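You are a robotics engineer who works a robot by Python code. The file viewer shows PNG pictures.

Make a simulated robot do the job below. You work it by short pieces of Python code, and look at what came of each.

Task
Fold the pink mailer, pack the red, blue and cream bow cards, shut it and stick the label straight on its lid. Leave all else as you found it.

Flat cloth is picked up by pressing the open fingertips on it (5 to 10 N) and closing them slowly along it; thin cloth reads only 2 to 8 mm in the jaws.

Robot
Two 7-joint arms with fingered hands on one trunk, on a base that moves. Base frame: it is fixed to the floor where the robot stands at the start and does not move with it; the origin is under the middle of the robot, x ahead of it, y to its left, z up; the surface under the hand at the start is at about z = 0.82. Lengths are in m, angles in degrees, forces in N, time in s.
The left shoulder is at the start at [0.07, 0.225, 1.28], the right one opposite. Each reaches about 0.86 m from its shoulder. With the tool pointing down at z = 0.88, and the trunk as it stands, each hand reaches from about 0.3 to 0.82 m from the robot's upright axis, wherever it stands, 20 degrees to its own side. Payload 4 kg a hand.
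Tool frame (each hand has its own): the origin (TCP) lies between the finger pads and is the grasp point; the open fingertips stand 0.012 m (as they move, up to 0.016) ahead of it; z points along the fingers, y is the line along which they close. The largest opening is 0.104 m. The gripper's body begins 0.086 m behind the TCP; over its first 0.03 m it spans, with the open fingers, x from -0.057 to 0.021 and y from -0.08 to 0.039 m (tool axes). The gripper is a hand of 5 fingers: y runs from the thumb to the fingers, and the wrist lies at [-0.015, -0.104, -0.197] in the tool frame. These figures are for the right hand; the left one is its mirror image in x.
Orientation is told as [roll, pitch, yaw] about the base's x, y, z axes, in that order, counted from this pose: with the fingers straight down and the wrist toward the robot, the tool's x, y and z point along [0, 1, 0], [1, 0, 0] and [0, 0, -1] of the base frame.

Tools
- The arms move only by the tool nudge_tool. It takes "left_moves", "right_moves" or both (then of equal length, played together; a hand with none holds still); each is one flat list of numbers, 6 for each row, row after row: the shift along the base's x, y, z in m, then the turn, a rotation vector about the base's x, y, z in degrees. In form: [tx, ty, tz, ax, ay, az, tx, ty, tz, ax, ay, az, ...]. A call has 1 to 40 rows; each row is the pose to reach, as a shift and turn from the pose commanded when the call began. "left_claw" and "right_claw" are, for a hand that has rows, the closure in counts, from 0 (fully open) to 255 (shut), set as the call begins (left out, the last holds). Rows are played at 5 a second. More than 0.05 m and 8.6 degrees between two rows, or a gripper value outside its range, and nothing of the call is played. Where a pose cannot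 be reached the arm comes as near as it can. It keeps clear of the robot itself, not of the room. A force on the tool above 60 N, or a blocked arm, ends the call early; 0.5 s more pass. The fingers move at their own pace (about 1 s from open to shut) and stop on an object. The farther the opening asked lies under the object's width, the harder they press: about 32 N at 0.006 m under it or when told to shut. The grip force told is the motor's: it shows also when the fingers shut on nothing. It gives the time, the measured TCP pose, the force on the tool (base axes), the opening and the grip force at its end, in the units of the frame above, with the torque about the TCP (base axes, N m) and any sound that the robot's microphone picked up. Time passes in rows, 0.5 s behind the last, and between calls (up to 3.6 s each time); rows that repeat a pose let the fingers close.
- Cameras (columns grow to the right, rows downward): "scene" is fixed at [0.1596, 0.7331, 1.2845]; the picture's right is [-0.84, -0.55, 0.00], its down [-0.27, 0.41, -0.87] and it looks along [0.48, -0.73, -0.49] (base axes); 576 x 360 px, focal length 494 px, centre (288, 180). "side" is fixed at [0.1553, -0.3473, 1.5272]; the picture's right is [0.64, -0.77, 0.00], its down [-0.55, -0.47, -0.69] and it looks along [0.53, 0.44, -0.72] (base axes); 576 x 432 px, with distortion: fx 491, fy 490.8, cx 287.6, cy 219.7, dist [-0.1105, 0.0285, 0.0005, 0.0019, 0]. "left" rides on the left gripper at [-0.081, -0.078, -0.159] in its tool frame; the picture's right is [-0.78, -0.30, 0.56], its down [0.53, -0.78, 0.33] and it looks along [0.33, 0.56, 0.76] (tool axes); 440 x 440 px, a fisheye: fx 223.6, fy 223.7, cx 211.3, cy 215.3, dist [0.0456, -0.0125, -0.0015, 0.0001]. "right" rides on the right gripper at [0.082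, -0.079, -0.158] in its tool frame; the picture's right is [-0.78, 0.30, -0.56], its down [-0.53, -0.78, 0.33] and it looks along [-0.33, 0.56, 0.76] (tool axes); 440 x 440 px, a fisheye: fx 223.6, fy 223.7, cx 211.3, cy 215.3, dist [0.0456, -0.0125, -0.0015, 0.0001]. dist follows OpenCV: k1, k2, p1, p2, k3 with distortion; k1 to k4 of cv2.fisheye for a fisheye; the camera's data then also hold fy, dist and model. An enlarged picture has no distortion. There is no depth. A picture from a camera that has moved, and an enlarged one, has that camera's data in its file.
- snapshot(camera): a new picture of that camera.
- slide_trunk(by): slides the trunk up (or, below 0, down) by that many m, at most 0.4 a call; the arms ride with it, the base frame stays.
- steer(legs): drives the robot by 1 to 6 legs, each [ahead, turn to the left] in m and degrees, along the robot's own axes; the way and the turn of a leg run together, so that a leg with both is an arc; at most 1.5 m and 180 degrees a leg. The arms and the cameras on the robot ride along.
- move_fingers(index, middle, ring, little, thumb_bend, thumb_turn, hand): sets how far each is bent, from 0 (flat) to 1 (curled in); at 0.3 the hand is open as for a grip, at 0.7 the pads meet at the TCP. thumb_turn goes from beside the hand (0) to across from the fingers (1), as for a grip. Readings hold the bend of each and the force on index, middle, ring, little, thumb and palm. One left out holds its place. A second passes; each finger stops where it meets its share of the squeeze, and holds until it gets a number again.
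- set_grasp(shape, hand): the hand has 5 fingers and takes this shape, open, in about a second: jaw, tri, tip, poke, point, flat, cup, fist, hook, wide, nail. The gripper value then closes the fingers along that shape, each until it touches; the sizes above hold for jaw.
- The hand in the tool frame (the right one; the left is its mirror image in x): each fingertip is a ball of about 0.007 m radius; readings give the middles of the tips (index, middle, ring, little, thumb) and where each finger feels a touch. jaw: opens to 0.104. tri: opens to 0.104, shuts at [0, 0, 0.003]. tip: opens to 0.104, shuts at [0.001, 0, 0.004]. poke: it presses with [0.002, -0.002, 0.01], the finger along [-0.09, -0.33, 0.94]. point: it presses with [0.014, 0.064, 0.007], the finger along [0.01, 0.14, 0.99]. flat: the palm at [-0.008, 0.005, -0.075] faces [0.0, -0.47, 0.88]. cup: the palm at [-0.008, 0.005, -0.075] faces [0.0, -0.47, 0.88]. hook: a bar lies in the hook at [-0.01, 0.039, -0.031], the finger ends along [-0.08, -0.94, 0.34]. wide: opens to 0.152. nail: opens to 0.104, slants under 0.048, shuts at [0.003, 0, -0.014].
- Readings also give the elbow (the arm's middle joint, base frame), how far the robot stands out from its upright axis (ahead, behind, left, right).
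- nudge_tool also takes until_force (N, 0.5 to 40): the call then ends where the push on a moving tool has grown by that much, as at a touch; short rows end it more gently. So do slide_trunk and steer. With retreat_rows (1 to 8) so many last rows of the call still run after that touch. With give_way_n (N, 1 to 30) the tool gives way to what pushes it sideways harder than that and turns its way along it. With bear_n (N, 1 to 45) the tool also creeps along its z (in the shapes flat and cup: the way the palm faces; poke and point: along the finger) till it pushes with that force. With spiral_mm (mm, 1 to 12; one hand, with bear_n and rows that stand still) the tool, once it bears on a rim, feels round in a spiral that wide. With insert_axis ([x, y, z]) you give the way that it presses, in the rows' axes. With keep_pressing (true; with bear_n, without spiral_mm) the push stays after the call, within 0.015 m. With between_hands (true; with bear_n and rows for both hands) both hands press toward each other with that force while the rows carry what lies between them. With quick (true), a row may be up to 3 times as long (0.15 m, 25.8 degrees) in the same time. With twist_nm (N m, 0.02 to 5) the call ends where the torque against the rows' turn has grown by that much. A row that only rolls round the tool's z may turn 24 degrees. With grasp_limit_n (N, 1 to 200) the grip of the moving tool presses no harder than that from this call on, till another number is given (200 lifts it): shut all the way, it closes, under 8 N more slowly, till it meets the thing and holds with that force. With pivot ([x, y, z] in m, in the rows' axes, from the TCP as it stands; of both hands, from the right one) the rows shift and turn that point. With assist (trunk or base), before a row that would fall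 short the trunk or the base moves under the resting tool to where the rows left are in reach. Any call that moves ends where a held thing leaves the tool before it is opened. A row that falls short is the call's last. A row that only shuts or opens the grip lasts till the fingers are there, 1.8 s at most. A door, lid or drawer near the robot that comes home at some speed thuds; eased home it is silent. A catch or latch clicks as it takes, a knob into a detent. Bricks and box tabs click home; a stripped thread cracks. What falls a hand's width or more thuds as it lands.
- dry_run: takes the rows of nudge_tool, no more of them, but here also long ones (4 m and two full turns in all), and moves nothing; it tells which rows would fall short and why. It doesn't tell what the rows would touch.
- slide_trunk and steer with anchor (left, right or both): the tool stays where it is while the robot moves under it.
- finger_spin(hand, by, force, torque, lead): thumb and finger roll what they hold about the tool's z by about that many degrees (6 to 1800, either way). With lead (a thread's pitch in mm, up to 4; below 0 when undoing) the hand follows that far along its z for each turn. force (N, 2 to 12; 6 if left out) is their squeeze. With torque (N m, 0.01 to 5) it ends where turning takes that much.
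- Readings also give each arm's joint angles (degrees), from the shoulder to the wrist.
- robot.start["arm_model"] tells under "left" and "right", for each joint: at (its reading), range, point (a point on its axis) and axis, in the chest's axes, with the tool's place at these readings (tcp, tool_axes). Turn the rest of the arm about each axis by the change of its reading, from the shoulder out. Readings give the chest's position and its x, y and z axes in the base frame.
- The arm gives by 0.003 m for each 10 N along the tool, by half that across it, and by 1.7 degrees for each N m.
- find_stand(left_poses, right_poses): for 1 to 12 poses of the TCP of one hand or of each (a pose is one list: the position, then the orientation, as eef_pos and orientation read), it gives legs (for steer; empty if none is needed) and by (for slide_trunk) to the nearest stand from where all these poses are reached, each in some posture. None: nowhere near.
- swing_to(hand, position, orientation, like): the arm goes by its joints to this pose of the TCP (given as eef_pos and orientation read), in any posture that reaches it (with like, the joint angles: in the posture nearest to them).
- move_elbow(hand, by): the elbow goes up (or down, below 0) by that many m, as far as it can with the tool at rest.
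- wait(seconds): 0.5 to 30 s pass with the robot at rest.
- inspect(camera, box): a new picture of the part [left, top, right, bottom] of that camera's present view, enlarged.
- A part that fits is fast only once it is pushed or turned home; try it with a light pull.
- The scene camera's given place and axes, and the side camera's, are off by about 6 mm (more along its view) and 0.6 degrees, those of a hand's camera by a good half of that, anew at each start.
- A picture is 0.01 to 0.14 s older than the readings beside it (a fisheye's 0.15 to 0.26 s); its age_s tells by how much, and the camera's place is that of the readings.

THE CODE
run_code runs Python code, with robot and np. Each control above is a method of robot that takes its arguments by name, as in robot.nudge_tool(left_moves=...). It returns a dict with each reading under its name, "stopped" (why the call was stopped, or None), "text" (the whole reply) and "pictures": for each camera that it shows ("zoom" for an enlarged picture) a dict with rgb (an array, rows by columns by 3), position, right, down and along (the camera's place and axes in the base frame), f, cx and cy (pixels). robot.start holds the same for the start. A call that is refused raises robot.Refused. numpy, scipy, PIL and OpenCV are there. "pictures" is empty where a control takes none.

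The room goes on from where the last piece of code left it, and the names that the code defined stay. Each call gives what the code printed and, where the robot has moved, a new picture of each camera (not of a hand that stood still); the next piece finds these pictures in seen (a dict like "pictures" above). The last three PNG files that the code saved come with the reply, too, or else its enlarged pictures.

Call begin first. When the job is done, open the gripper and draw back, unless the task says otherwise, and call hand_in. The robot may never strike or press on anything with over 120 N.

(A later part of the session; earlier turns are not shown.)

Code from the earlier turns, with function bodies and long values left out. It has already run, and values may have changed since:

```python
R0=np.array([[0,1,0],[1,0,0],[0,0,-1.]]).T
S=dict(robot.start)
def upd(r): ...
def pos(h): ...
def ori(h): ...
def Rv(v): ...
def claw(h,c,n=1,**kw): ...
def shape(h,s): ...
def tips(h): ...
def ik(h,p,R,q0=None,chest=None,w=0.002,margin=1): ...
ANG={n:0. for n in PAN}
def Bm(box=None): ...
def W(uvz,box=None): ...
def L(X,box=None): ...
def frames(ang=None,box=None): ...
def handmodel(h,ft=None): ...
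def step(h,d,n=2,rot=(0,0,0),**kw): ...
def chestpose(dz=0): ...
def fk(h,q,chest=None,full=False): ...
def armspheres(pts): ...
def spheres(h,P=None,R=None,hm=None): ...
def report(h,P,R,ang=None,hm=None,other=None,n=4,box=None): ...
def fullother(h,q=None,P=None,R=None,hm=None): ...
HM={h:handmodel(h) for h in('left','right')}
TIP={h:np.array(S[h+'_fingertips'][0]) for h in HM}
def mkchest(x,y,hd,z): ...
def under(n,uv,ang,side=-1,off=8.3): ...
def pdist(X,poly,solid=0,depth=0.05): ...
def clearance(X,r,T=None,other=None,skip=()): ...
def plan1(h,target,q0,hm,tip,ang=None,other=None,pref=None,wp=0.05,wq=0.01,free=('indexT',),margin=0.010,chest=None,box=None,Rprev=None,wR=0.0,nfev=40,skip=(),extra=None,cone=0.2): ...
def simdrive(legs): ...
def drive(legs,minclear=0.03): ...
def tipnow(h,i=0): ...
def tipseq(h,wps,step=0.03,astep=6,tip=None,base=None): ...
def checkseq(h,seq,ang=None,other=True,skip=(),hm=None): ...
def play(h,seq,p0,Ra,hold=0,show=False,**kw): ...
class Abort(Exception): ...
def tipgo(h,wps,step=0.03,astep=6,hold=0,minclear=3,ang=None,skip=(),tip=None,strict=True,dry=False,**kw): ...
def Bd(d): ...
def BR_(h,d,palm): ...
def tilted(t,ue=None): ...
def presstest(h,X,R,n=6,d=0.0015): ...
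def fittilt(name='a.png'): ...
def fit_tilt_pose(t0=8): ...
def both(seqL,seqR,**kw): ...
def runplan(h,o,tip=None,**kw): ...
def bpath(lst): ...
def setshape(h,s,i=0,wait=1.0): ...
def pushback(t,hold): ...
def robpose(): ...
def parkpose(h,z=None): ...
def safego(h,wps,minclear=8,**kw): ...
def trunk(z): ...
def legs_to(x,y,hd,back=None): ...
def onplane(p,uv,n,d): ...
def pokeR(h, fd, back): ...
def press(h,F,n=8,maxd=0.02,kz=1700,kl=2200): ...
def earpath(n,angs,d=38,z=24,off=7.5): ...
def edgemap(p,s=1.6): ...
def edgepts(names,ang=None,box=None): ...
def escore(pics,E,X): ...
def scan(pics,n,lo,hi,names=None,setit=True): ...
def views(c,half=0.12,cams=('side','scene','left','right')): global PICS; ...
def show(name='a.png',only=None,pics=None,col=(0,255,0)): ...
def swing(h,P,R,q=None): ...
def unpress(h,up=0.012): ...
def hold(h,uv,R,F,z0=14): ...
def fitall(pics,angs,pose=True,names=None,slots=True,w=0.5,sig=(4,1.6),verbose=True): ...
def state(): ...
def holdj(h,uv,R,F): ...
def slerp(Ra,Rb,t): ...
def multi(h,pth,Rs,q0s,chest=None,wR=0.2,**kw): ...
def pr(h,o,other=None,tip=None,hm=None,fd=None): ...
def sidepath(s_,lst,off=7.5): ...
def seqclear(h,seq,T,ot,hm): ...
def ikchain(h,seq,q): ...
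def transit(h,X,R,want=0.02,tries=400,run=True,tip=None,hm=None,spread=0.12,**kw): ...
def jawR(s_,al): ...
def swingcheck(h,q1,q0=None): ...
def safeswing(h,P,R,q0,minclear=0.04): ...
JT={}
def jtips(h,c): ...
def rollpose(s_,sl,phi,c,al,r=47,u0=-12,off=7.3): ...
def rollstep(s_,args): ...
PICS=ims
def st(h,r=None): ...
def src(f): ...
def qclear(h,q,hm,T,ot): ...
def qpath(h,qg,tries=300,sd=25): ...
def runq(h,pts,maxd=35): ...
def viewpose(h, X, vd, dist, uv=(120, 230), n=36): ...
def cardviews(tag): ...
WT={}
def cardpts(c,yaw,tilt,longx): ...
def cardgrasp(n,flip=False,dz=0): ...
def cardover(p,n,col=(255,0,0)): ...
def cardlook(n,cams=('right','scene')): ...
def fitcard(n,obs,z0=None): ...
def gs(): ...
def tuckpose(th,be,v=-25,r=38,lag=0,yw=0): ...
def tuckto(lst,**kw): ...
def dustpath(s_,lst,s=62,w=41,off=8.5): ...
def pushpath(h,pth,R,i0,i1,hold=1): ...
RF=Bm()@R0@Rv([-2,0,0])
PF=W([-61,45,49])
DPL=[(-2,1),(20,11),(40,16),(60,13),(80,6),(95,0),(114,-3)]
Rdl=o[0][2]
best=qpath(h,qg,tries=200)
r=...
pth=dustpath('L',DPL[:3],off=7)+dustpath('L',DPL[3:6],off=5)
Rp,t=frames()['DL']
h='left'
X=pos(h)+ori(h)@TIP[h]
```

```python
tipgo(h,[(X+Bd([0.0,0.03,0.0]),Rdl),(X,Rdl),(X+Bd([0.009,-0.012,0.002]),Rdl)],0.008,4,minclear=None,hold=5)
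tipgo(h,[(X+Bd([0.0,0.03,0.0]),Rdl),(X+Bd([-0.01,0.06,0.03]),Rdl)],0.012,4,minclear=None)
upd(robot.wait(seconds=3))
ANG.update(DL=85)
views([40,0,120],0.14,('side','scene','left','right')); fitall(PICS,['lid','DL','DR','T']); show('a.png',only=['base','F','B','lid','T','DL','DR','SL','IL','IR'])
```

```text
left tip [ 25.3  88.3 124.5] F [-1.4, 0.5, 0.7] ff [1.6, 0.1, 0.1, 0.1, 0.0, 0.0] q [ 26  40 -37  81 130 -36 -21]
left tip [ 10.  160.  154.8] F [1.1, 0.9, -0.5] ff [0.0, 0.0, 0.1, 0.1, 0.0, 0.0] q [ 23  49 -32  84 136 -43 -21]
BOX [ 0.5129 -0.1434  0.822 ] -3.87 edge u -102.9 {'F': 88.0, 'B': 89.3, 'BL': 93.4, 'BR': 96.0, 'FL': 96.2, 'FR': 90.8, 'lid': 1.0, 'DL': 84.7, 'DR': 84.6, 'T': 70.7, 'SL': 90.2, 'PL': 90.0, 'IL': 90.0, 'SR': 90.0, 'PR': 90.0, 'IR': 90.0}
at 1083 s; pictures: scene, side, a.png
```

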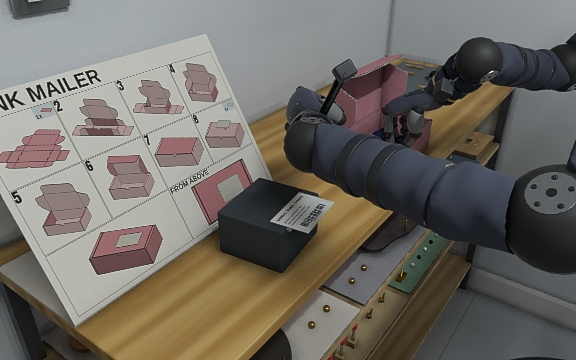

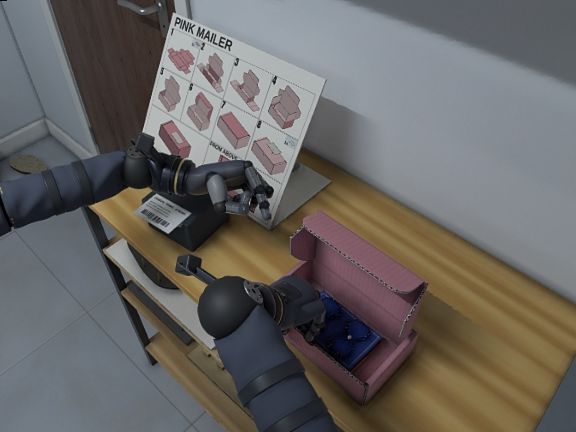

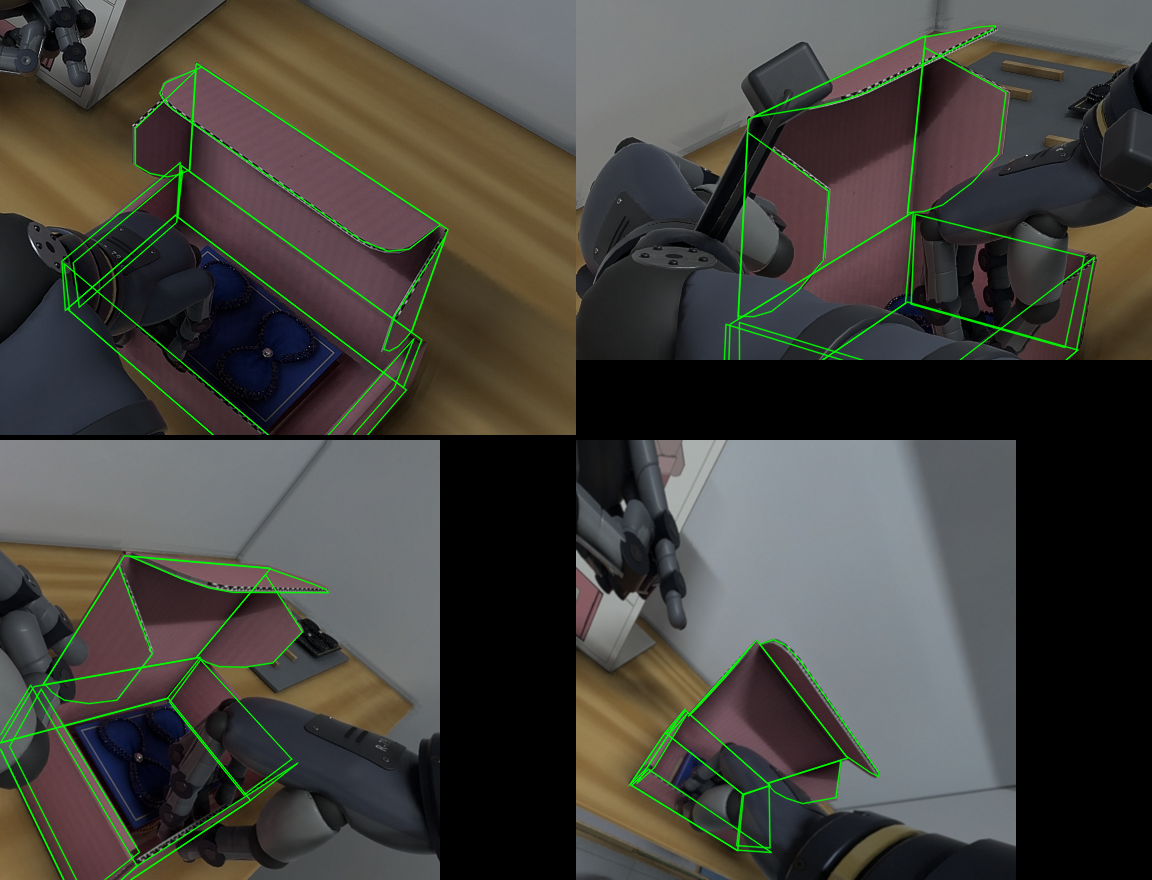

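```python
def wtips(h,c):
    ks=sorted(WT); a=np.array([WT[k] for k in ks]); ft=np.array([[np.interp(c,ks,a[:,i,j]) for j in range(3)] for i in range(5)])
    if h=='left': ft[:,0]*=-1
    return ft
def endR(g):
    g=np.radians(g); y=np.array([1.,0,0]); z=np.array([0,-np.cos(g),-np.sin(g)]); return Bm()@np.c_[np.cross(y,z),y,z]
for g,v,z_ in ((45,80,34),(35,82,34),(30,82,36),(35,88,32),(25,82,38)):
    R=endR(g); P=W([0,v,z_]); ft=wtips('left',49); hm=handmodel('left',ft)
    q,e1,e2=ik('left',P,R,None,w=0.02,margin=5); X,r=fullother('left',q,P,R,hm); d=clearance(X,r,None)
    print(g,v,z_,np.round(q),round(e1,1),np.round(L(P+ft@R.T)[:,1:]).tolist(),{k:round(x.min()*1000) for k,x in d.items() if x.min()<0.04})
    print('     ',report('left',P,R,{'lid':0},hm,n=9))
def ridgepose(ph,th,a=30,r=30,v=0):
    an={'lid':ph,'T':th}
    Xf=under('lid',(236.5-a,v),an,off=8.5); Xt=under('T',(236.5+r,v),an,off=9.5); D=np.linalg.norm(Xf-Xt)
    cs=np.arange(0,255); ds=[np.linalg.norm((0.5*(f[0]+f[1])-f[4])[1:]) for f in (jtips('right',c) for c in cs)]; c=int(cs[np.argmin(np.abs(np.array(ds)-D))])
    ft=jtips('right',c); e=(0.5*(ft[0]+ft[1])-ft[4]); d=(Xf-Xt)@Bm()
    pit=np.degrees(np.arctan2(d[2],d[0])-np.arctan2(-e[2],e[1])); R=Bm()@Rv([0,-pit,0])@R0
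    return Xt-R@(ft[4]*[0,1,1]),R,c,an,pit
def fingerpose(ph,th,a,pit,c,v=0):
    an={'lid':ph,'T':th}; Xf=under('lid',(236.5-a,v),an,off=8.5); ft=jtips('right',c); R=Bm()@Rv([0,-pit,0])@R0
    return Xf-R@(0.5*(ft[0]+ft[1])*[0,1,1]),R,c,an,pit
R=endR(33); P=W([0,84,35]); q,e1,e2=ik('left',P,R,None,w=0.02,margin=5); otL=fullother('left',q,P,R,handmodel('left',wtips('left',49)))
q=np.array(S['right_joint angles'])
for p in [fingerpose(0,70,22,-12,90),fingerpose(15,70,24,-10,90),fingerpose(30,70,27,-8,90),fingerpose(50,70,30,-5,90),ridgepose(50,70),ridgepose(51,90),ridgepose(52,113),ridgepose(60,113),ridgepose(68,112),fingerpose(75,100,30,25,90),fingerpose(90,90,30,15,90)]:
    P,R,c,an,pit=p; q,e1,e2=ik('right',P,R,q,w=0.02,margin=5); hm=handmodel('right',jtips('right',c)); X,r=fullother('right',q,P,R,hm)
    print(an,'c',c,'pit %.0f'%pit,np.round(L(P)),np.round(q).astype(int),round(e1,1),'oth %.0f'%(1000*clearance(X,r,None,otL)['other'].min()),report('right',P,R,an,hm,n=6))
```

```text
45 80 34 [ 15.  32. -28.  95.  58. -42.  31.] 0.0 [[78.0, 40.0], [89.0, 27.0], [104.0, 19.0], [129.0, 22.0], [83.0, 37.0]] {'table': 13}
      index1-B -9; index1-lid -7; index1-PL -7; index1-IL -6; index1-DL -5; middle1-SL -5; index1-SL -4; thumb1-SL -4; index1-BL -4
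35 82 34 [ 21.  41. -43.  90.  84. -25.  22.] 0.0 [[81.0, 40.0], [89.0, 25.0], [103.0, 15.0], [128.0, 13.0], [85.0, 37.0]] {'table': 7, 'block': 17}
      index1-B -9; index1-BL -9; index1-SL -6; index1-PL -6; index1-IL -5; middle1-SL -4; thumb1-SL -3; middle1-B -2; middle1-BL -2
30 82 36 [ 31.  47. -60.  87. 118. -14.   1.] 0.0 [[81.0, 42.0], [88.0, 27.0], [101.0, 15.0], [126.0, 11.0], [85.0, 38.0]] {'table': 5, 'block': 2}
      index1-BL -8; index1-B -8; index1-SL -8; middle1-SL -4; index1-PL -4; index1-IL -4; thumb1-SL -2; middle1-B -2; middle1-BL -2
35 88 32 [ 23.  43. -46.  89.  88. -23.  20.] 0.0 [[87.0, 38.0], [95.0, 23.0], [109.0, 13.0], [134.0, 11.0], [91.0, 35.0]] {'table': 5, 'block': 12}
      index1-B -7; index1-BL -7; index1-SL -7; index1-IL -2; middle1-SL -1; index1-PL -0; thumbT-F -0; indexT-B 0; thumb1-SL 0
25 82 38 [ 25.  43. -51.  85. 125. -20.  -8.] 0.0 [[82.0, 44.0], [88.0, 28.0], [99.0, 16.0], [123.0, 10.0], [85.0, 40.0]] {'table': 4, 'block': -13}
      wrist-block -13; index1-SL -9; index1-B -7; index1-BL -7; middle1-SL -4; index1-IL -3; index1-PL -3; middle1-B -2; middle1-BL -2
{'lid': 0, 'T': 70} c 90 pit -12 [ 36.  -0. 166.] [  56    0  -50   81   24 -102   51] 0.0 oth 123 indexT-lid 0; middleT-lid 1; ringT-lid 2; thumb1-T 3; index2-lid 4; middle2-lid 5
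{'lid': 15, 'T': 70} c 90 pit -10 [ 12.  -0. 162.] [  53    2  -51   89   22 -104   54] 0.0 oth 120 thumb2-T -5; indexT-lid 0; middleT-lid 1; ringT-lid 3; thumbT-T 4; index2-lid 5
{'lid': 30, 'T': 70} c 90 pit -8 [-10.   0. 152.] [  50    4  -53   95   19 -105   57] 0.0 oth 105 thumbT-T -9; thumb2-T -0; indexT-lid 0; middleT-lid 1; ringT-lid 3; index2-lid 6
{'lid': 50, 'T': 70} c 90 pit -5 [-34.   0. 131.] [  46    6  -57  101   15 -104   60] 0.0 oth 87 indexT-lid 0; middleT-lid 1; ringT-lid 4; index2-lid 6; thumbT-T 7; middle2-lid 7
{'lid': 50, 'T': 70} c 144 pit -6 [-28.   0. 131.] [  46    5  -56   99   15 -103   59] 0.0 oth 87 indexT-lid 0; thumbT-T 0; middleT-lid 1; ringT-lid 4; index2-lid 6; middle2-lid 7
{'lid': 51, 'T': 90} c 155 pit 5 [-27.  -0. 125.] [ 44   8 -62 105   5 -99  64] 0.0 oth 78 indexT-lid -0; thumbT-T 0; middleT-lid 1; ringT-lid 3; index2-lid 6; middle2-lid 7
{'lid': 52, 'T': 113} c 173 pit 18 [-24.  -0. 119.] [ 41  11 -69 108  -9 -94  70] 0.0 oth 74 indexT-lid 0; thumbT-T 0; middleT-lid 1; ringT-lid 3; index2-lid 6; middle2-lid 7
{'lid': 60, 'T': 113} c 173 pit 26 [-31.  -0. 107.] [ 39  13 -75 108 -21 -91  75] 0.0 oth 79 indexT-lid 0; thumbT-T 0; middleT-lid 1; ringT-lid 3; index2-lid 6; middle2-lid 7
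{'lid': 68, 'T': 112} c 172 pit 34 [-37.   0.  94.] [ 37  14 -80 107 -31 -89  81] 0.0 oth 80 indexT-lid 0; thumbT-T 0; middleT-lid 1; ringT-lid 3; index2-lid 6; thumbT-F 6
{'lid': 75, 'T': 100} c 90 pit 25 [-53.  -0.  82.] [ 36  13 -77 109 -22 -91  77] 0.0 oth 76 indexT-lid 0; middleT-lid 1; ringT-lid 4; index2-lid 6; middle2-lid 7; ring2-lid 10
{'lid': 90, 'T': 90} c 90 pit 15 [-60.   0.  67.] [ 36  12 -73 107 -12 -92  74] 0.0 oth 76 indexT-lid 0; middleT-lid 1; ringT-lid 4; middle2-lid 6; index2-lid 6; ring2-lid 9
at 1083 s; pictures: none, as the robot has not moved
```

```python
for g,v,z_,du in ((42,96,36,0),(42,98,34,0),(38,97,35,0),(48,98,34,0),(42,96,30,0)):
    R=endR(g); P=W([du,v,z_]); ft=wtips('left',47); hm=handmodel('left',ft)
    q,e1,e2=ik('left',P,R,[20,40,-35,90,70,-35,25],w=0.02,margin=5); X,r=fullother('left',q,P,R,hm); d=clearance(X,r,None)
    print(g,v,z_,np.round(q),round(e1,1),np.round(L(P+ft@R.T)).tolist(),{k:round(x.min()*1000) for k,x in d.items() if x.min()<0.04})
    print('     ',report('left',P,R,{'lid':0},hm,n=9))
RE=endR(42); PE=W([0,97,34]); qE,e1,e2=ik('left',PE,RE,[20,40,-35,90,70,-35,25],w=0.02,margin=5); otL=fullother('left',qE,PE,RE,handmodel('left',wtips('left',49)))
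q=np.array(S['right_joint angles']); vv=35
for p in [fingerpose(0,70,22,-12,30,vv),fingerpose(15,70,24,-10,30,vv),fingerpose(30,70,27,-8,30,vv),fingerpose(50,70,30,-5,30,vv),ridgepose(50,70,v=vv),ridgepose(52,113,v=vv),ridgepose(68,112,v=vv),fingerpose(75,100,30,25,120,vv),fingerpose(90,90,30,15,120,vv)]:
    P,R,c,an,pit=p; q,e1,e2=ik('right',P,R,q,w=0.02,margin=5); hm=handmodel('right',jtips('right',c)); X,r=fullother('right',q,P,R,hm)
    print(an,'c',c,'pit %.0f'%pit,np.round(L(P)),np.round(q).astype(int),round(e1,1),'oth %.0f'%(1000*clearance(X,r,None,otL)['other'].min()),report('right',P,R,an,hm,n=6))
print(sorted(JT))
```

```text
42 96 36 [ 18.  39. -34.  93.  68. -34.  30.] 0.0 [[68.0, 94.0, 42.0], [69.0, 105.0, 29.0], [70.0, 119.0, 20.0], [67.0, 144.0, 21.0], [-70.0, 99.0, 39.0]] {'table': 14, 'block': 36}
      index1-SL -7; index1-B -4; index1-BL -4; index1-PL -1; middle2-SL -0; indexT-B 0; thumbT-F 0; middleT-SL 0; thumb2-SL 1
42 98 34 [ 18.  39. -34.  93.  69. -34.  29.] 0.0 [[68.0, 96.0, 40.0], [69.0, 107.0, 27.0], [70.0, 121.0, 18.0], [67.0, 146.0, 19.0], [-70.0, 101.0, 37.0]] {'table': 12, 'block': 33}
      index1-SL -5; index2-B -3; index2-BL -3; middleT-SL -0; middle2-SL 0; thumb2-SL 0; indexT-B 0; thumbT-F 1; thumb2-F 1
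38 97 35 [ 17.  38. -33.  91.  77. -33.  23.] 0.0 [[68.0, 96.0, 41.0], [69.0, 105.0, 27.0], [70.0, 119.0, 17.0], [67.0, 144.0, 17.0], [-70.0, 100.0, 38.0]] {'table': 11, 'block': 21}
      index1-SL -5; index2-B -3; index2-BL -3; middle2-SL -0; middleT-SL 0; thumb2-SL 0; indexT-B 0; thumbT-F 0; thumb2-F 1
48 98 34 [ 19.  38. -34.  96.  58. -39.  36.] 0.0 [[68.0, 96.0, 40.0], [69.0, 107.0, 27.0], [70.0, 123.0, 20.0], [67.0, 147.0, 24.0], [-70.0, 101.0, 37.0]] {'table': 14}
      index1-SL -7; index1-B -4; index1-BL -4; index1-PL -2; middleT-SL -0; middle2-SL 0; indexT-B 0; thumb2-SL 0; thumbT-F 1
42 96 30 [ 18.  38. -35.  93.  69. -34.  28.] 0.0 [[68.0, 94.0, 36.0], [69.0, 105.0, 23.0], [70.0, 119.0, 14.0], [67.0, 144.0, 15.0], [-70.0, 99.0, 33.0]] {'table': 8, 'block': 30}
      index1-SL -7; index1-B -4; index1-BL -4; middle2-SL -0; middleT-SL 0; indexT-B 1; thumb2-SL 1; thumbT-F 1; thumb2-F 1
{'lid': 0, 'T': 70} c 30 pit -12 [ 36.  35. 166.] [  58   -5  -51   76   22 -100   52] 0.0 oth 105 indexT-lid 0; middleT-lid 1; ringT-lid 2; thumb1-T 3; index2-lid 4; middle2-lid 5
{'lid': 15, 'T': 70} c 30 pit -10 [ 12.  35. 162.] [  54   -3  -52   83   20 -103   55] 0.0 oth 90 thumb2-T -5; indexT-lid 0; middleT-lid 1; ringT-lid 3; thumbT-T 4; index2-lid 5
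{'lid': 30, 'T': 70} c 30 pit -8 [-10.  35. 152.] [  51   -2  -55   89   17 -104   58] 0.0 oth 73 thumbT-T -9; thumb2-T -0; indexT-lid 0; middleT-lid 1; ringT-lid 3; index2-lid 6
{'lid': 50, 'T': 70} c 30 pit -5 [-34.  35. 131.] [  47    0  -58   95   13 -103   61] 0.0 oth 52 indexT-lid 0; middleT-lid 1; ringT-lid 4; index2-lid 6; thumbT-T 7; middle2-lid 7
{'lid': 50, 'T': 70} c 144 pit -6 [-28.  35. 131.] [  48    0  -58   94   14 -103   61] 0.0 oth 52 indexT-lid 0; thumbT-T 0; middleT-lid 1; ringT-lid 4; index2-lid 6; middle2-lid 7
{'lid': 52, 'T': 113} c 173 pit 18 [-24.  35. 119.] [ 43   6 -71 102 -10 -94  72] 0.0 oth 40 indexT-lid 0; thumbT-T 0; middleT-lid 1; ringT-lid 3; index2-lid 6; middle2-lid 7
{'lid': 68, 'T': 112} c 172 pit 34 [-37.  35.  94.] [ 40   8 -83 101 -30 -91  83] 0.0 oth 61 indexT-lid 0; thumbT-T 0; middleT-lid 1; ringT-lid 3; index2-lid 6; thumbT-F 6
{'lid': 75, 'T': 100} c 120 pit 25 [-52.  35.  83.] [ 39   7 -80 103 -22 -93  79] 0.0 oth 56 indexT-lid 0; middleT-lid 1; ringT-lid 4; index2-lid 6; middle2-lid 7; ring2-lid 10
{'lid': 90, 'T': 90} c 120 pit 15 [-59.  35.  67.] [ 39   7 -75 102 -12 -93  75] 0.0 oth 52 indexT-lid 0; middleT-lid 1; ringT-lid 4; middle2-lid 6; index2-lid 6; ring2-lid 9
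[115, 150, 195, 230]
at 1083 s; pictures: none, as the robot has not moved
```

```python
JT[0]=np.array([[0.006,0.059,0.003],[-0.011,0.059,0.004],[-0.028,0.06,0],[-0.043,0.057,-0.019],[0,-0.06,0.002]])*[-1,1,1]
h='right'
r=step(h,[0,0,0.0045],3); r=claw(h,205,4); st(h,r)
tipgo(h,[(pos(h)+[0,0,0.035],ori(h)),(W([-105,-60,130]),ori(h))],0.015,minclear=None)
h='left'
tipgo(h,[(W([-40,200,190]),Rdl)],0.025,minclear=8)
shape(h,'wide'); upd(robot.wait(seconds=1.5)); claw(h,15,4,grasp_limit_n=20); HM[h]=handmodel(h); TIP[h]=np.zeros(3); print(S['left_fingertips'])
views([20,0,100],0.16,('side','scene','left','right')); fitall(PICS,['lid','DL','DR','T']); show('a.png',only=['base','F','B','lid','T','DL','DR','SL','SR'])
RE=endR(42); PE=W([0,99,35])
wp=transit(h,PE-RE[:,2]*0.045,RE,run=False,want=0.015); print(len(wp))
```

```text
right mid [-40.7  34.9  42.7] thumb [-76.3  45.4  42.3] open 0.0179 F [0.35, 0.32, 1.37] [0.0, 0.0, 0.0, 0.1, 0.0, 0.0]
right tip [-88.7 -52.8 126.2] F [0.6, -0.2, 0.4] ff [0.0, 0.0, 0.0, 0.0, 0.0, 0.1] q [  37   18  -60  125    8 -107   63]
left tip [-40.2 202.1 190.4] F [-0.5, -0.5, 1.1] ff [0.1, 0.1, 0.0, 0.0, 0.0, 0.1] q [ 12  59 -22  94 142 -43 -22]
[[-0.0059, 0.0787, -0.0091], [0.011, 0.0791, -0.0091], [0.0282, 0.0791, -0.0137], [0.0448, 0.0735, -0.0342], [-0.0005, -0.0791, -0.011]]
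BOX [ 0.5131 -0.1435  0.822 ] -4.16 edge u -103.1 {'F': 88.0, 'B': 89.3, 'BL': 93.4, 'BR': 96.0, 'FL': 96.2, 'FR': 90.8, 'lid': 1.9, 'DL': 85.6, 'DR': 84.1, 'T': 68.9, 'SL': 90.2, 'PL': 90.0, 'IL': 90.0, 'SR': 90.0, 'PR': 90.0, 'IR': 90.0}
1
at 1094 s; pictures: scene, right, left, side, a.png
```

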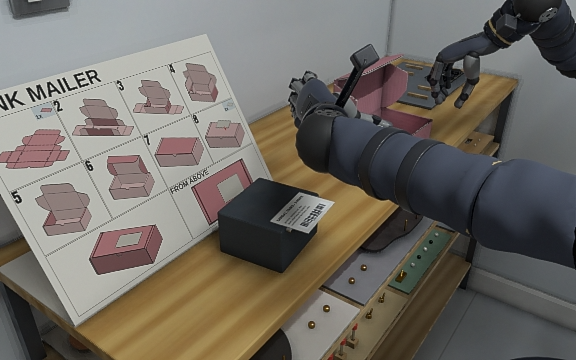

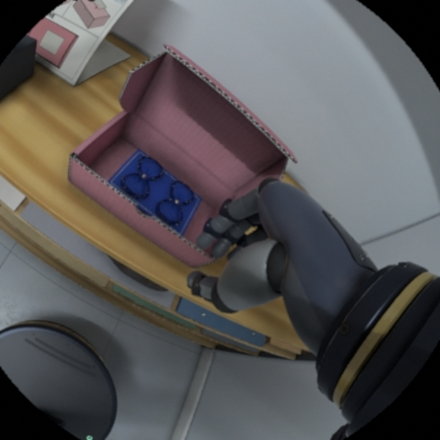

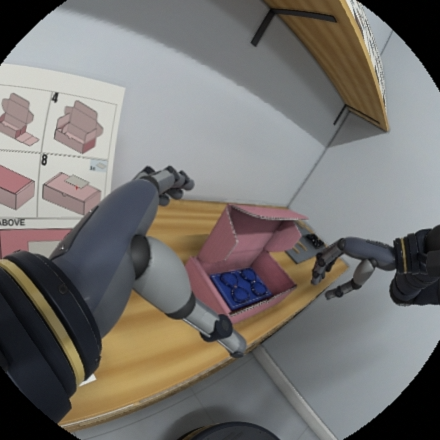

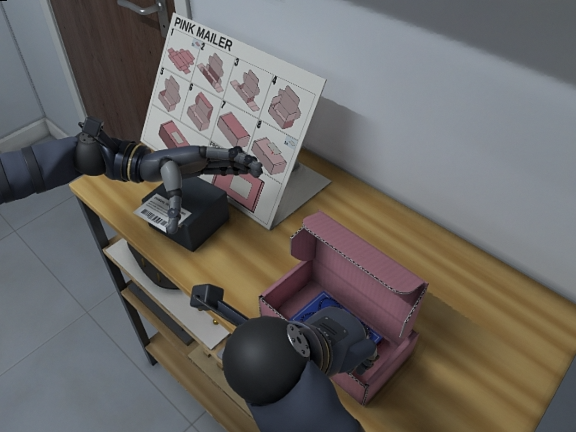

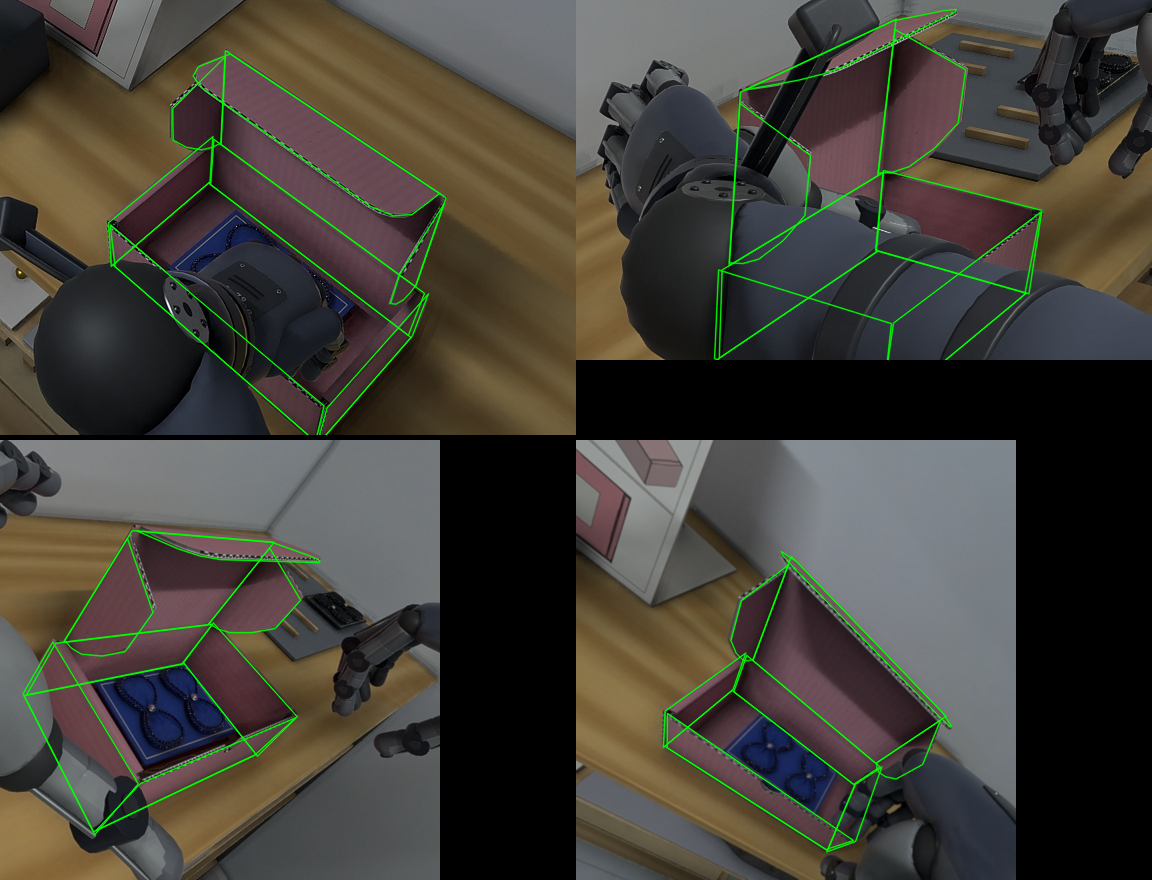

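```python
tipgo(h,wp,0.03,7,minclear=None)
print(report(h,PE,RE,None,HM[h],n=6))
tipgo(h,[(PE,RE)],0.008,minclear=None,until_force=3)
r=claw(h,58,6,grasp_limit_n=16); print(S['left_opening'],S['left_finger forces'],S['left_mean force'],S['left_torque'],np.round(L(tips(h)),1))
print([None if t is None else np.round(L(pos(h)+ori(h)@t)).tolist() for t in S['left_touch']])
views([0,60,60],0.13,('side','scene','left','right')); fitall(PICS,['lid']); show('a.png',only=['base','F','B','lid','T','DL','DR','SL','SR'])
```

```text
left tip [ 77.6 133.6  75.9] F [0.8, 0.9, 0.6] ff [0.0, 0.1, 0.0, 0.0, 0.0, 0.0] q [ 39  56 -64  95  88 -18  31]
index1-SL 2; index1-B 4; index1-BL 4; index1-PL 6; thumbT-SL 9; thumbT-F 10
left tip [ 78.8 102.7  45.1] F [-0.3, 0.2, -0.9] ff [0.1, 0.0, 0.0, 0.1, 0.0, 0.1] q [ 37  50 -66  93  76 -17  40]
0.117 [0.0, 0.0, 0.0, 0.1, 0.0, 0.1] [-0.16, 0.28, 0.19] [-0.02, 0.0, -0.02] [[ 64.9  96.3  40.8]
 [ 66.1 107.1  26.7]
 [ 66.8 121.1  17.2]
 [ 63.1 146.3  19.1]
 [-65.8 101.6  35.1]]
[[5.0, 88.0, 31.0], None, None, None, None]
BOX [ 0.5087 -0.1671  0.822 ] 3.27 edge u -99.7 {'F': 88.0, 'B': 89.3, 'BL': 93.4, 'BR': 96.0, 'FL': 96.2, 'FR': 90.8, 'lid': 2.5, 'DL': 85.6, 'DR': 84.1, 'T': 68.9, 'SL': 90.2, 'PL': 90.0, 'IL': 90.0, 'SR': 90.0, 'PR': 90.0, 'IR': 90.0}
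at 1100 s; pictures: scene, left, side, a.png
```

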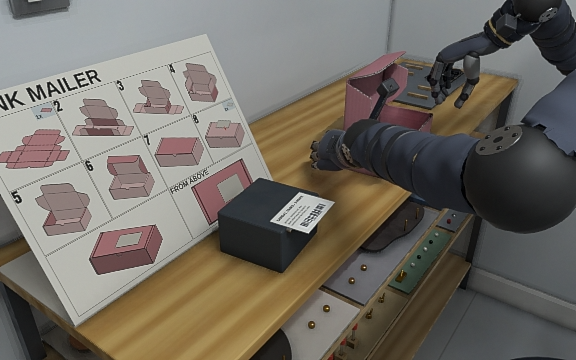

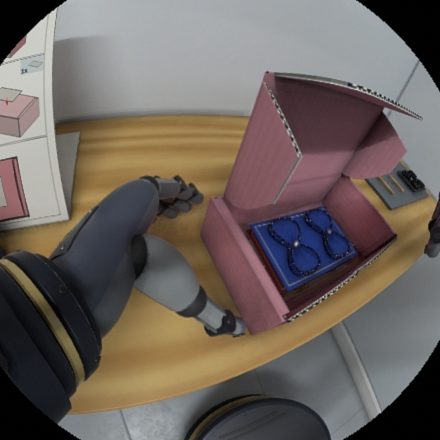

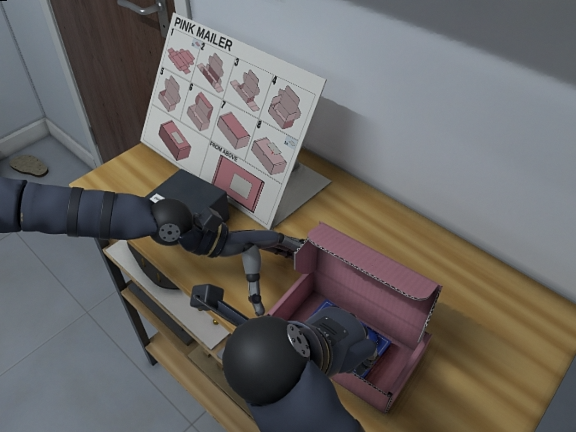

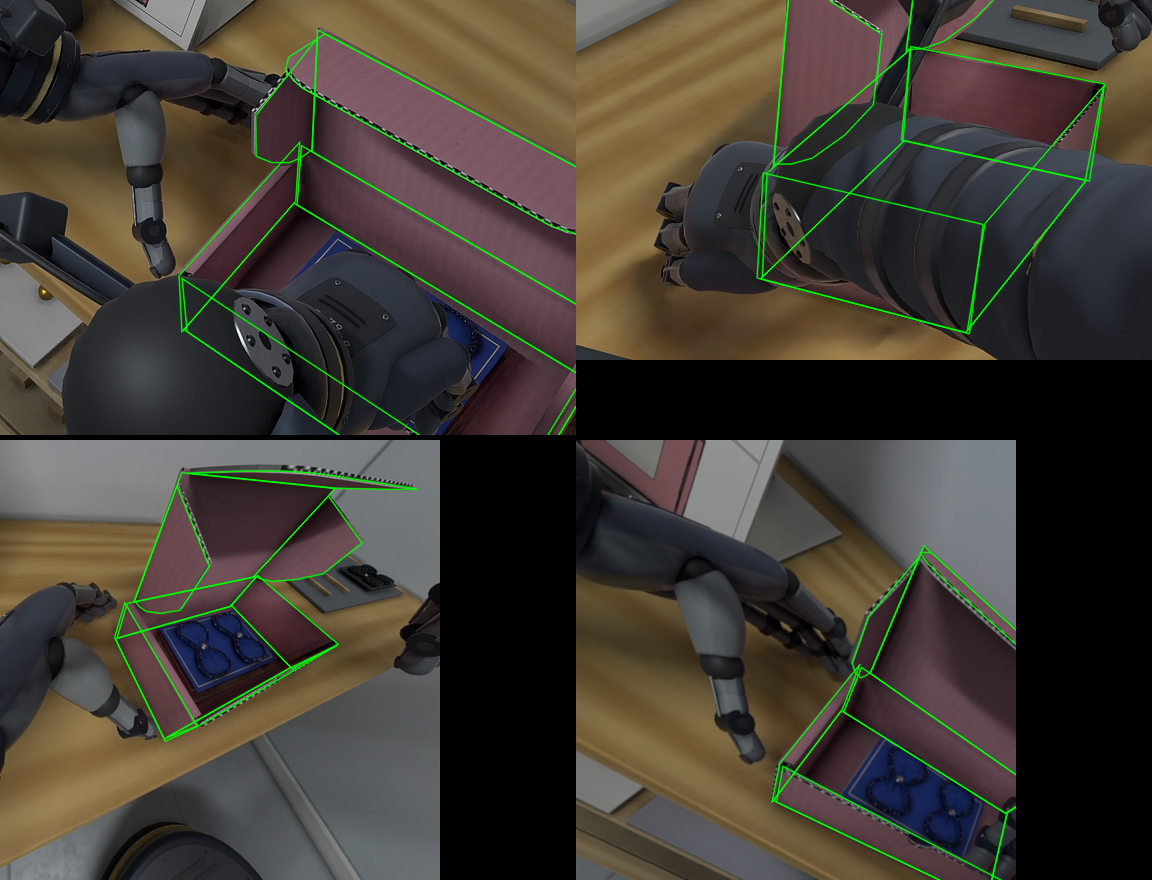

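```python
h='left'
tipgo(h,[(pos(h)+[0,0.02,0.09],ori(h))],0.02,minclear=None)
shape(h,'jaw'); upd(robot.wait(seconds=1.0)); claw(h,255,6,grasp_limit_n=15); HM[h]=handmodel(h); TIP[h]=np.array(S['left_fingertips'][0])
trunk(1.31)
views([20,0,100],0.16,('side','scene','left','right')); fitall(PICS,['lid','DL','DR','T']); show('a.png',only=['base','F','B','lid','T','DL','DR','SL','SR'])
CR=168
def ridge2(ph,th,r,v,pmin=-14,pit=None,c=CR):
    an={'lid':ph,'T':th}; ft=jtips('right',c); e=(0.5*(ft[0]+ft[1])-ft[4]); D=np.hypot(e[1],e[2])*1000
    t=np.radians(th); s=r*np.cos(t)+9.5*np.sin(t); w=r*np.sin(t)-9.5*np.cos(t); a=np.sqrt(D*D-(w+8.5)**2)-s
    Xf=under('lid',(236.5-a,v),an,off=8.5); Xt=under('T',(236.5+r,v),an,off=9.5); d=(Xf-Xt)@Bm()
    p=max(pmin,np.degrees(np.arctan2(d[2],d[0])-np.arctan2(-e[2],e[1]))); R=Bm()@Rv([0,-p,0])@R0
    return Xt-R@(ft[4]*[0,1,1]),R,c,an,p,a
for tilt in (8,14):
    RB=Bm()@Rv([0,tilt,0])@Bm().T@jawR('L',0); XB=W([68.5,42,42]); PB=XB-RB@TIP[h]
    qB,e1,e2=ik(h,PB,RB,[50,38,-60,82,91,-68,-62],w=0.02,margin=5); X,r=fullother(h,qB,PB,RB,HM[h]); d=clearance(X,r,None)
    print(tilt,np.round(qB),e1,{k:round(x.min()*1000) for k,x in d.items() if x.min()<0.08},report(h,PB,RB,None,HM[h],n=8))
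otL=(X,r); vv=30
def closeplan(vv):
    A=[ridge2(*a,vv) for a in [(ANG['lid'],70,28),(10,73,28),(20,77,28),(30,82,27),(40,85,26),(50,86,26)]]
    B=[ridge2(*a,vv) for a in [(51,100,28),(53,113,30),(60,113,30),(67,112,30)]]
    C=[fingerpose(*a,CR,vv)+(a[2],) for a in [(72,105,36,24),(77,99,35,16),(83,95,33,8),(89,90,31,2)]]
    return A,B,C
A,B,C=closeplan(vv); q=np.array(S['right_joint angles']); hm=handmodel('right',jtips('right',CR))
for P,R,c,an,pit,a in A+B+C:
    q,e1,e2=ik('right',P,R,q,w=0.02,margin=5); X,r=fullother('right',q,P,R,hm)
    print({k:round(x) for k,x in an.items()},'a %.0f pit %.0f'%(a,pit),np.round(L(P)),np.round(q).astype(int),round(e1,1),'oth %.0f'%(1000*clearance(X,r,None,otL)['other'].min()),report('right',P,R,an,hm,n=6))
```

```text
left tip [ 84.6 130.6 132.4] F [-0.3, 0.1, -0.1] ff [0.1, 0.1, 0.0, 0.0, 0.0, 0.0] q [ 42  58 -60 104  76 -26  48]
chest [-0.0318, -0.1531, 1.3095] None
BOX [ 0.5085 -0.1682  0.822 ] 3.75 edge u -99.5 {'F': 88.0, 'B': 89.3, 'BL': 93.4, 'BR': 96.0, 'FL': 96.2, 'FR': 90.8, 'lid': 2.1, 'DL': 84.7, 'DR': 85.3, 'T': 68.8, 'SL': 90.2, 'PL': 90.0, 'IL': 90.0, 'SR': 90.0, 'PR': 90.0, 'IR': 90.0}
8 [ 59.   9. -60.  32.  93. -69. -73.] 0.02302886114214299 {'table': 34, 'board': 61} index2-B 1; indexT-B 1; index1-lid 2; thumb0-lid 4; thumb2-B 7; palm-lid 7; thumbT-B 7; palm-DL 10
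14 [ 65.  -1. -61.   8.  98. -74. -83.] 1.1234785045279747 {'table': 32, 'board': 40} indexT-B 1; index2-B 1; index1-lid 4; thumbT-B 8; thumb2-B 8; thumb1-lid 9
{'lid': 2, 'T': 70} a 20 pit -14 [ 59.  30. 192.] [ 56  -1 -50  72  26 -94  42] 0.0 oth 24 thumbT-T 0; thumb2-T 7
{'lid': 10, 'T': 73} a 21 pit -14 [ 40.  30. 186.] [ 54   0 -51  77  25 -95  44] 0.0 oth 24 thumbT-T 0; thumb2-T 9
{'lid': 20, 'T': 77} a 21 pit -14 [ 19.  30. 174.] [ 51   2 -52  83  24 -97  46] 0.0 oth 11 thumbT-T 0; indexT-lid 8; middleT-lid 8; thumb2-T 10; ringT-lid 11
{'lid': 30, 'T': 82} a 23 pit -14 [  1.  30. 159.] [ 48   3 -53  86  23 -97  48] 0.0 oth 3 thumbT-T 0; indexT-lid 2; middleT-lid 3; ringT-lid 6; index2-lid 8; middle2-lid 9
{'lid': 40, 'T': 85} a 25 pit -7 [-14.  30. 145.] [ 43   6 -56  94  17 -94  52] 0.0 oth 7 indexT-lid 0; thumbT-T 0; middleT-lid 1; ringT-lid 4; index2-lid 6; middle2-lid 7
{'lid': 50, 'T': 86} a 25 pit 3 [-27.  30. 130.] [ 38  10 -62 102   5 -88  57] 0.0 oth 20 indexT-lid 0; thumbT-T 0; middleT-lid 1; ringT-lid 4; index2-lid 6; middle2-lid 7
{'lid': 51, 'T': 100} a 28 pit 10 [-26.  30. 124.] [ 36  12 -65 104  -4 -84  61] 0.0 oth 36 indexT-lid 0; thumbT-T 0; middleT-lid 1; ringT-lid 4; index2-lid 6; middle2-lid 7
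{'lid': 53, 'T': 113} a 33 pit 16 [-24.  30. 117.] [ 34  13 -67 104 -11 -80  65] 0.0 oth 52 indexT-lid 0; thumbT-T 0; middleT-lid 1; ringT-lid 4; index2-lid 6; middle2-lid 7
{'lid': 60, 'T': 113} a 33 pit 23 [-30.  30. 106.] [ 31  15 -71 104 -22 -76  70] 0.0 oth 70 indexT-lid 0; thumbT-T 0; middleT-lid 1; ringT-lid 4; index2-lid 6; middle2-lid 7
{'lid': 67, 'T': 112} a 32 pit 30 [-35.  30.  95.] [ 28  16 -74 103 -33 -72  77] 0.0 oth 76 indexT-lid 0; thumbT-T 0; middleT-lid 1; ringT-lid 4; index2-lid 6; middle2-lid 7
{'lid': 72, 'T': 105} a 36 pit 24 [-36.  30.  90.] [ 29  15 -72 103 -25 -74  73] 0.0 oth 73 thumbT-T -1; indexT-lid 0; middleT-lid 1; ringT-lid 4; thumbT-F 5; index2-lid 6
{'lid': 77, 'T': 99} a 35 pit 16 [-40.  30.  87.] [ 31  14 -70 103 -14 -78  68] 0.0 oth 73 indexT-lid 0; middleT-lid 1; thumbT-T 2; ringT-lid 4; thumbT-F 6; index2-lid 6
{'lid': 83, 'T': 95} a 33 pit 8 [-45.  30.  83.] [ 33  13 -67 102  -5 -81  64] 0.0 oth 64 indexT-lid 0; middleT-lid 1; ringT-lid 4; index2-lid 6; middle2-lid 6; thumbT-T 7
{'lid': 89, 'T': 90} a 31 pit 2 [-48.  30.  77.] [ 34  12 -65 100   2 -83  61] 0.0 oth 56 indexT-lid 0; middleT-lid 1; ringT-lid 4; index2-lid 5; middle2-lid 5; thumbT-F 7
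at 1109 s; pictures: scene, right, left, side, a.png
```

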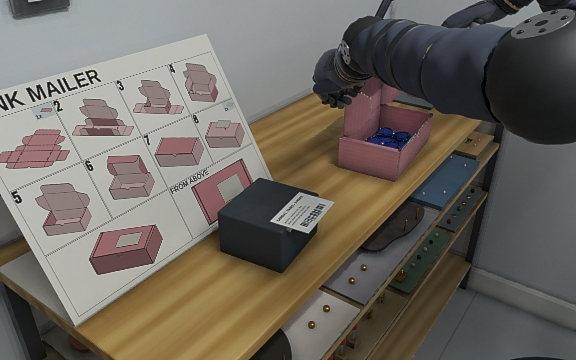

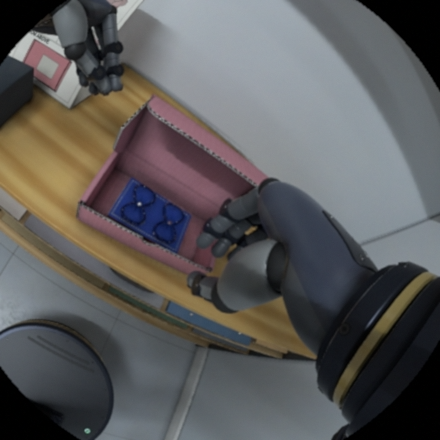

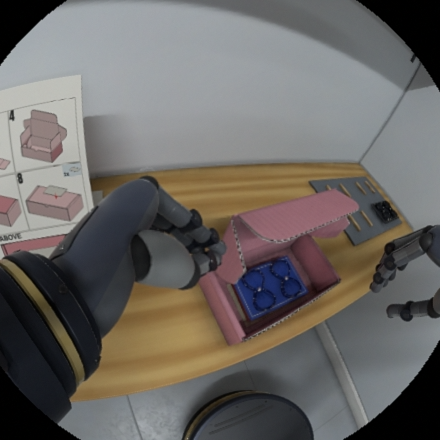

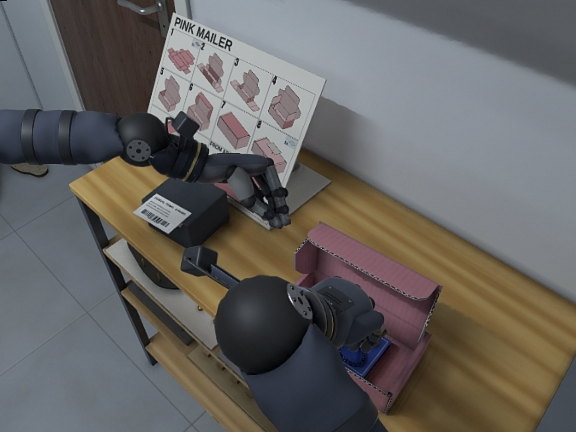

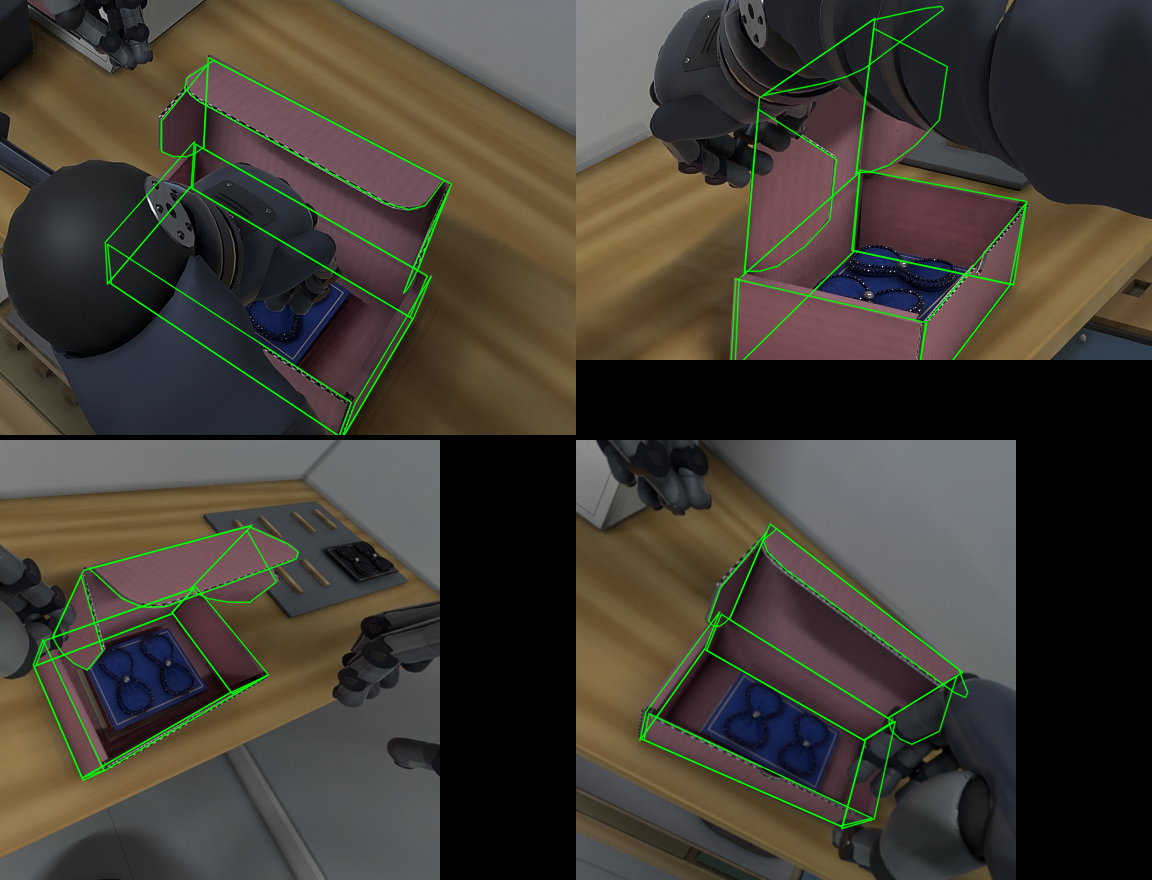

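```python
ch=chestpose(-0.03)
for tilt,al in ((10,25),(10,35),(14,35)):
    RB=Bm()@Rv([0,tilt,0])@Bm().T@jawR('L',al); XB=W([68.5,42,40]); PB=XB-RB@TIP[h]
    qB,e1,e2=ik(h,PB,RB,S['left_joint angles'],w=0.02,margin=5); X,r=fullother(h,qB,PB,RB,HM[h]); d=clearance(X,r,None)
    print(tilt,al,np.round(qB),e1,{k:round(x.min()*1000) for k,x in d.items() if x.min()<0.08},report(h,PB,RB,None,HM[h],n=8))
    otL=(X,r); q=np.array(S['right_joint angles']); out=[]
    A,B,C=closeplan(22)
    for P,R,c,an,pit,a in A+B+C:
        q,e1,e2=ik('right',P,R,q,w=0.02,margin=5); X,r=fullother('right',q,P,R,hm); out.append(round(1000*clearance(X,r,None,otL)['other'].min()))
    print('   ',out)
```

```text
10 25 [  56.    5.  -38.   11.  103.  -76. -100.] 0.4020544901864208 {'table': 31, 'block': 76, 'board': 36} indexT-B 1; index2-B 1; thumb0-DL 2; thumb0-lid 2; index1-lid 3; thumb1-B 5; thumbT-B 7; thumb0-SL 7
    [50, 47, 48, 50, 57, 65, 67, 65, 71, 76, 73, 74, 74, 74]
10 35 [  59.    7. -119.    8.   15.   75.   68.] 2.6893443367671863 {'table': 30, 'block': 38, 'board': 27} thumb0-SL -0; thumb0-B 1; indexT-B 1; thumb0-DL 1; thumb0-lid 1; index2-B 1; thumb0-BL 1; index1-lid 3
    [60, 58, 58, 58, 64, 72, 72, 70, 74, 77, 74, 75, 75, 75]
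14 35 [  55.    6.  -48.    8.  124.  -76. -104.] 4.218958076220642 {'table': 29, 'block': 36, 'board': 21} indexT-B 1; thumb0-SL 2; index2-B 2; thumb0-B 2; thumb0-BL 3; thumb0-DL 3; thumb0-lid 3; index1-lid 5
    [61, 60, 61, 62, 68, 72, 74, 73, 77, 80, 77, 77, 78, 77]
at 1109 s; pictures: none, as the robot has not moved
```

```python
x0,y0,h0=S['robot x, y, heading']
RB=Bm()@Rv([0,11,0])@Bm().T@jawR('L',22); XB=W([68.5,42,40]); PB=XB-RB@TIP[h]
for dx,zc in ((0.0,1.2),(0.05,1.27),(0.05,1.22)):
    ch=mkchest(x0+dx,y0-dx*0.045,h0,zc)
    qB,e1,e2=ik(h,PB,RB,[50,38,-60,82,91,-68,-62],ch,w=0.02,margin=5); _,_,J=fk(h,qB,ch,True); A_,ra=armspheres(J); X,r,_=spheres(h,PB,RB,HM[h]); X=np.r_[X,A_]; r=np.r_[r,ra]; d=clearance(X,r,None)
    print(dx,zc,np.round(qB),round(e1,1),{k:round(x.min()*1000) for k,x in d.items() if x.min()<0.08},report(h,PB,RB,None,HM[h],n=8))
    otL=(X,r); q=np.array(S['right_joint angles']); out=[]
    for P,R,c,an,pit,a in A+B+C:
        q,e1,e2=ik('right',P,R,q,ch,w=0.02,margin=5); _,_,J=fk('right',q,ch,True); A_,ra=armspheres(J); X,r,_=spheres('right',P,R,hm); out.append((round(1000*clearance(np.r_[X,A_],np.r_[r,ra],None,otL)['other'].min()),round(q[5]),round(q[1])))
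    print('   ',out)
simdrive([[0.05,0]])
```

```text
0.0 1.2 [ 55.  20. -49.  49. 107. -73. -70.] 0.0 {'table': 31, 'block': 71, 'board': 36} indexT-B 1; index2-B 1; index1-lid 3; thumb0-lid 4; thumb0-DL 4; thumb1-B 6; thumbT-B 7; palm-DL 9
    [(48, -105, -3), (46, -107, -2), (47, -109, 0), (49, -110, 1), (56, -108, 4), (67, -103, 8), (67, -98, 11), (66, -94, 13), (71, -90, 15), (76, -86, 17), (74, -89, 16), (74, -93, 14), (75, -96, 12), (75, -99, 11)]
0.05 1.27 [ 45.  23. -50.  57. 107. -67. -73.] 0.0 {'table': 31, 'board': 36} indexT-B 1; index2-B 1; index1-lid 3; thumb0-lid 4; thumb0-DL 4; thumb1-B 6; thumbT-B 7; palm-DL 9
    [(48, -105, 1), (46, -106, 2), (47, -107, 3), (49, -108, 5), (56, -104, 8), (67, -99, 12), (67, -95, 14), (66, -91, 16), (71, -87, 18), (76, -84, 19), (74, -86, 18), (74, -89, 17), (75, -92, 16), (75, -94, 14)]
0.05 1.22 [ 47.  27. -50.  66. 107. -67. -65.] 0.0 {'table': 31, 'block': 63, 'board': 36} indexT-B 1; index2-B 1; index1-lid 3; thumb0-lid 4; thumb0-DL 4; thumb1-B 6; thumbT-B 7; palm-DL 9
    [(48, -110, 0), (46, -110, 3), (47, -110, 5), (49, -110, 7), (56, -108, 10), (67, -105, 13), (67, -102, 15), (66, -99, 16), (71, -97, 18), (76, -95, 19), (74, -95, 19), (74, -97, 18), (75, -99, 16), (75, -100, 16)]
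end 0.017 -0.156 -2.6 {'table': 0.153, 'block': 0.137, 'board': 0.086, 'cards': 0.244, 'wall': 0.253, 'shelf': 0.202, 'box': 0.021, 'base': 0.112}
at 1109 s; pictures: none, as the robot has not moved
```

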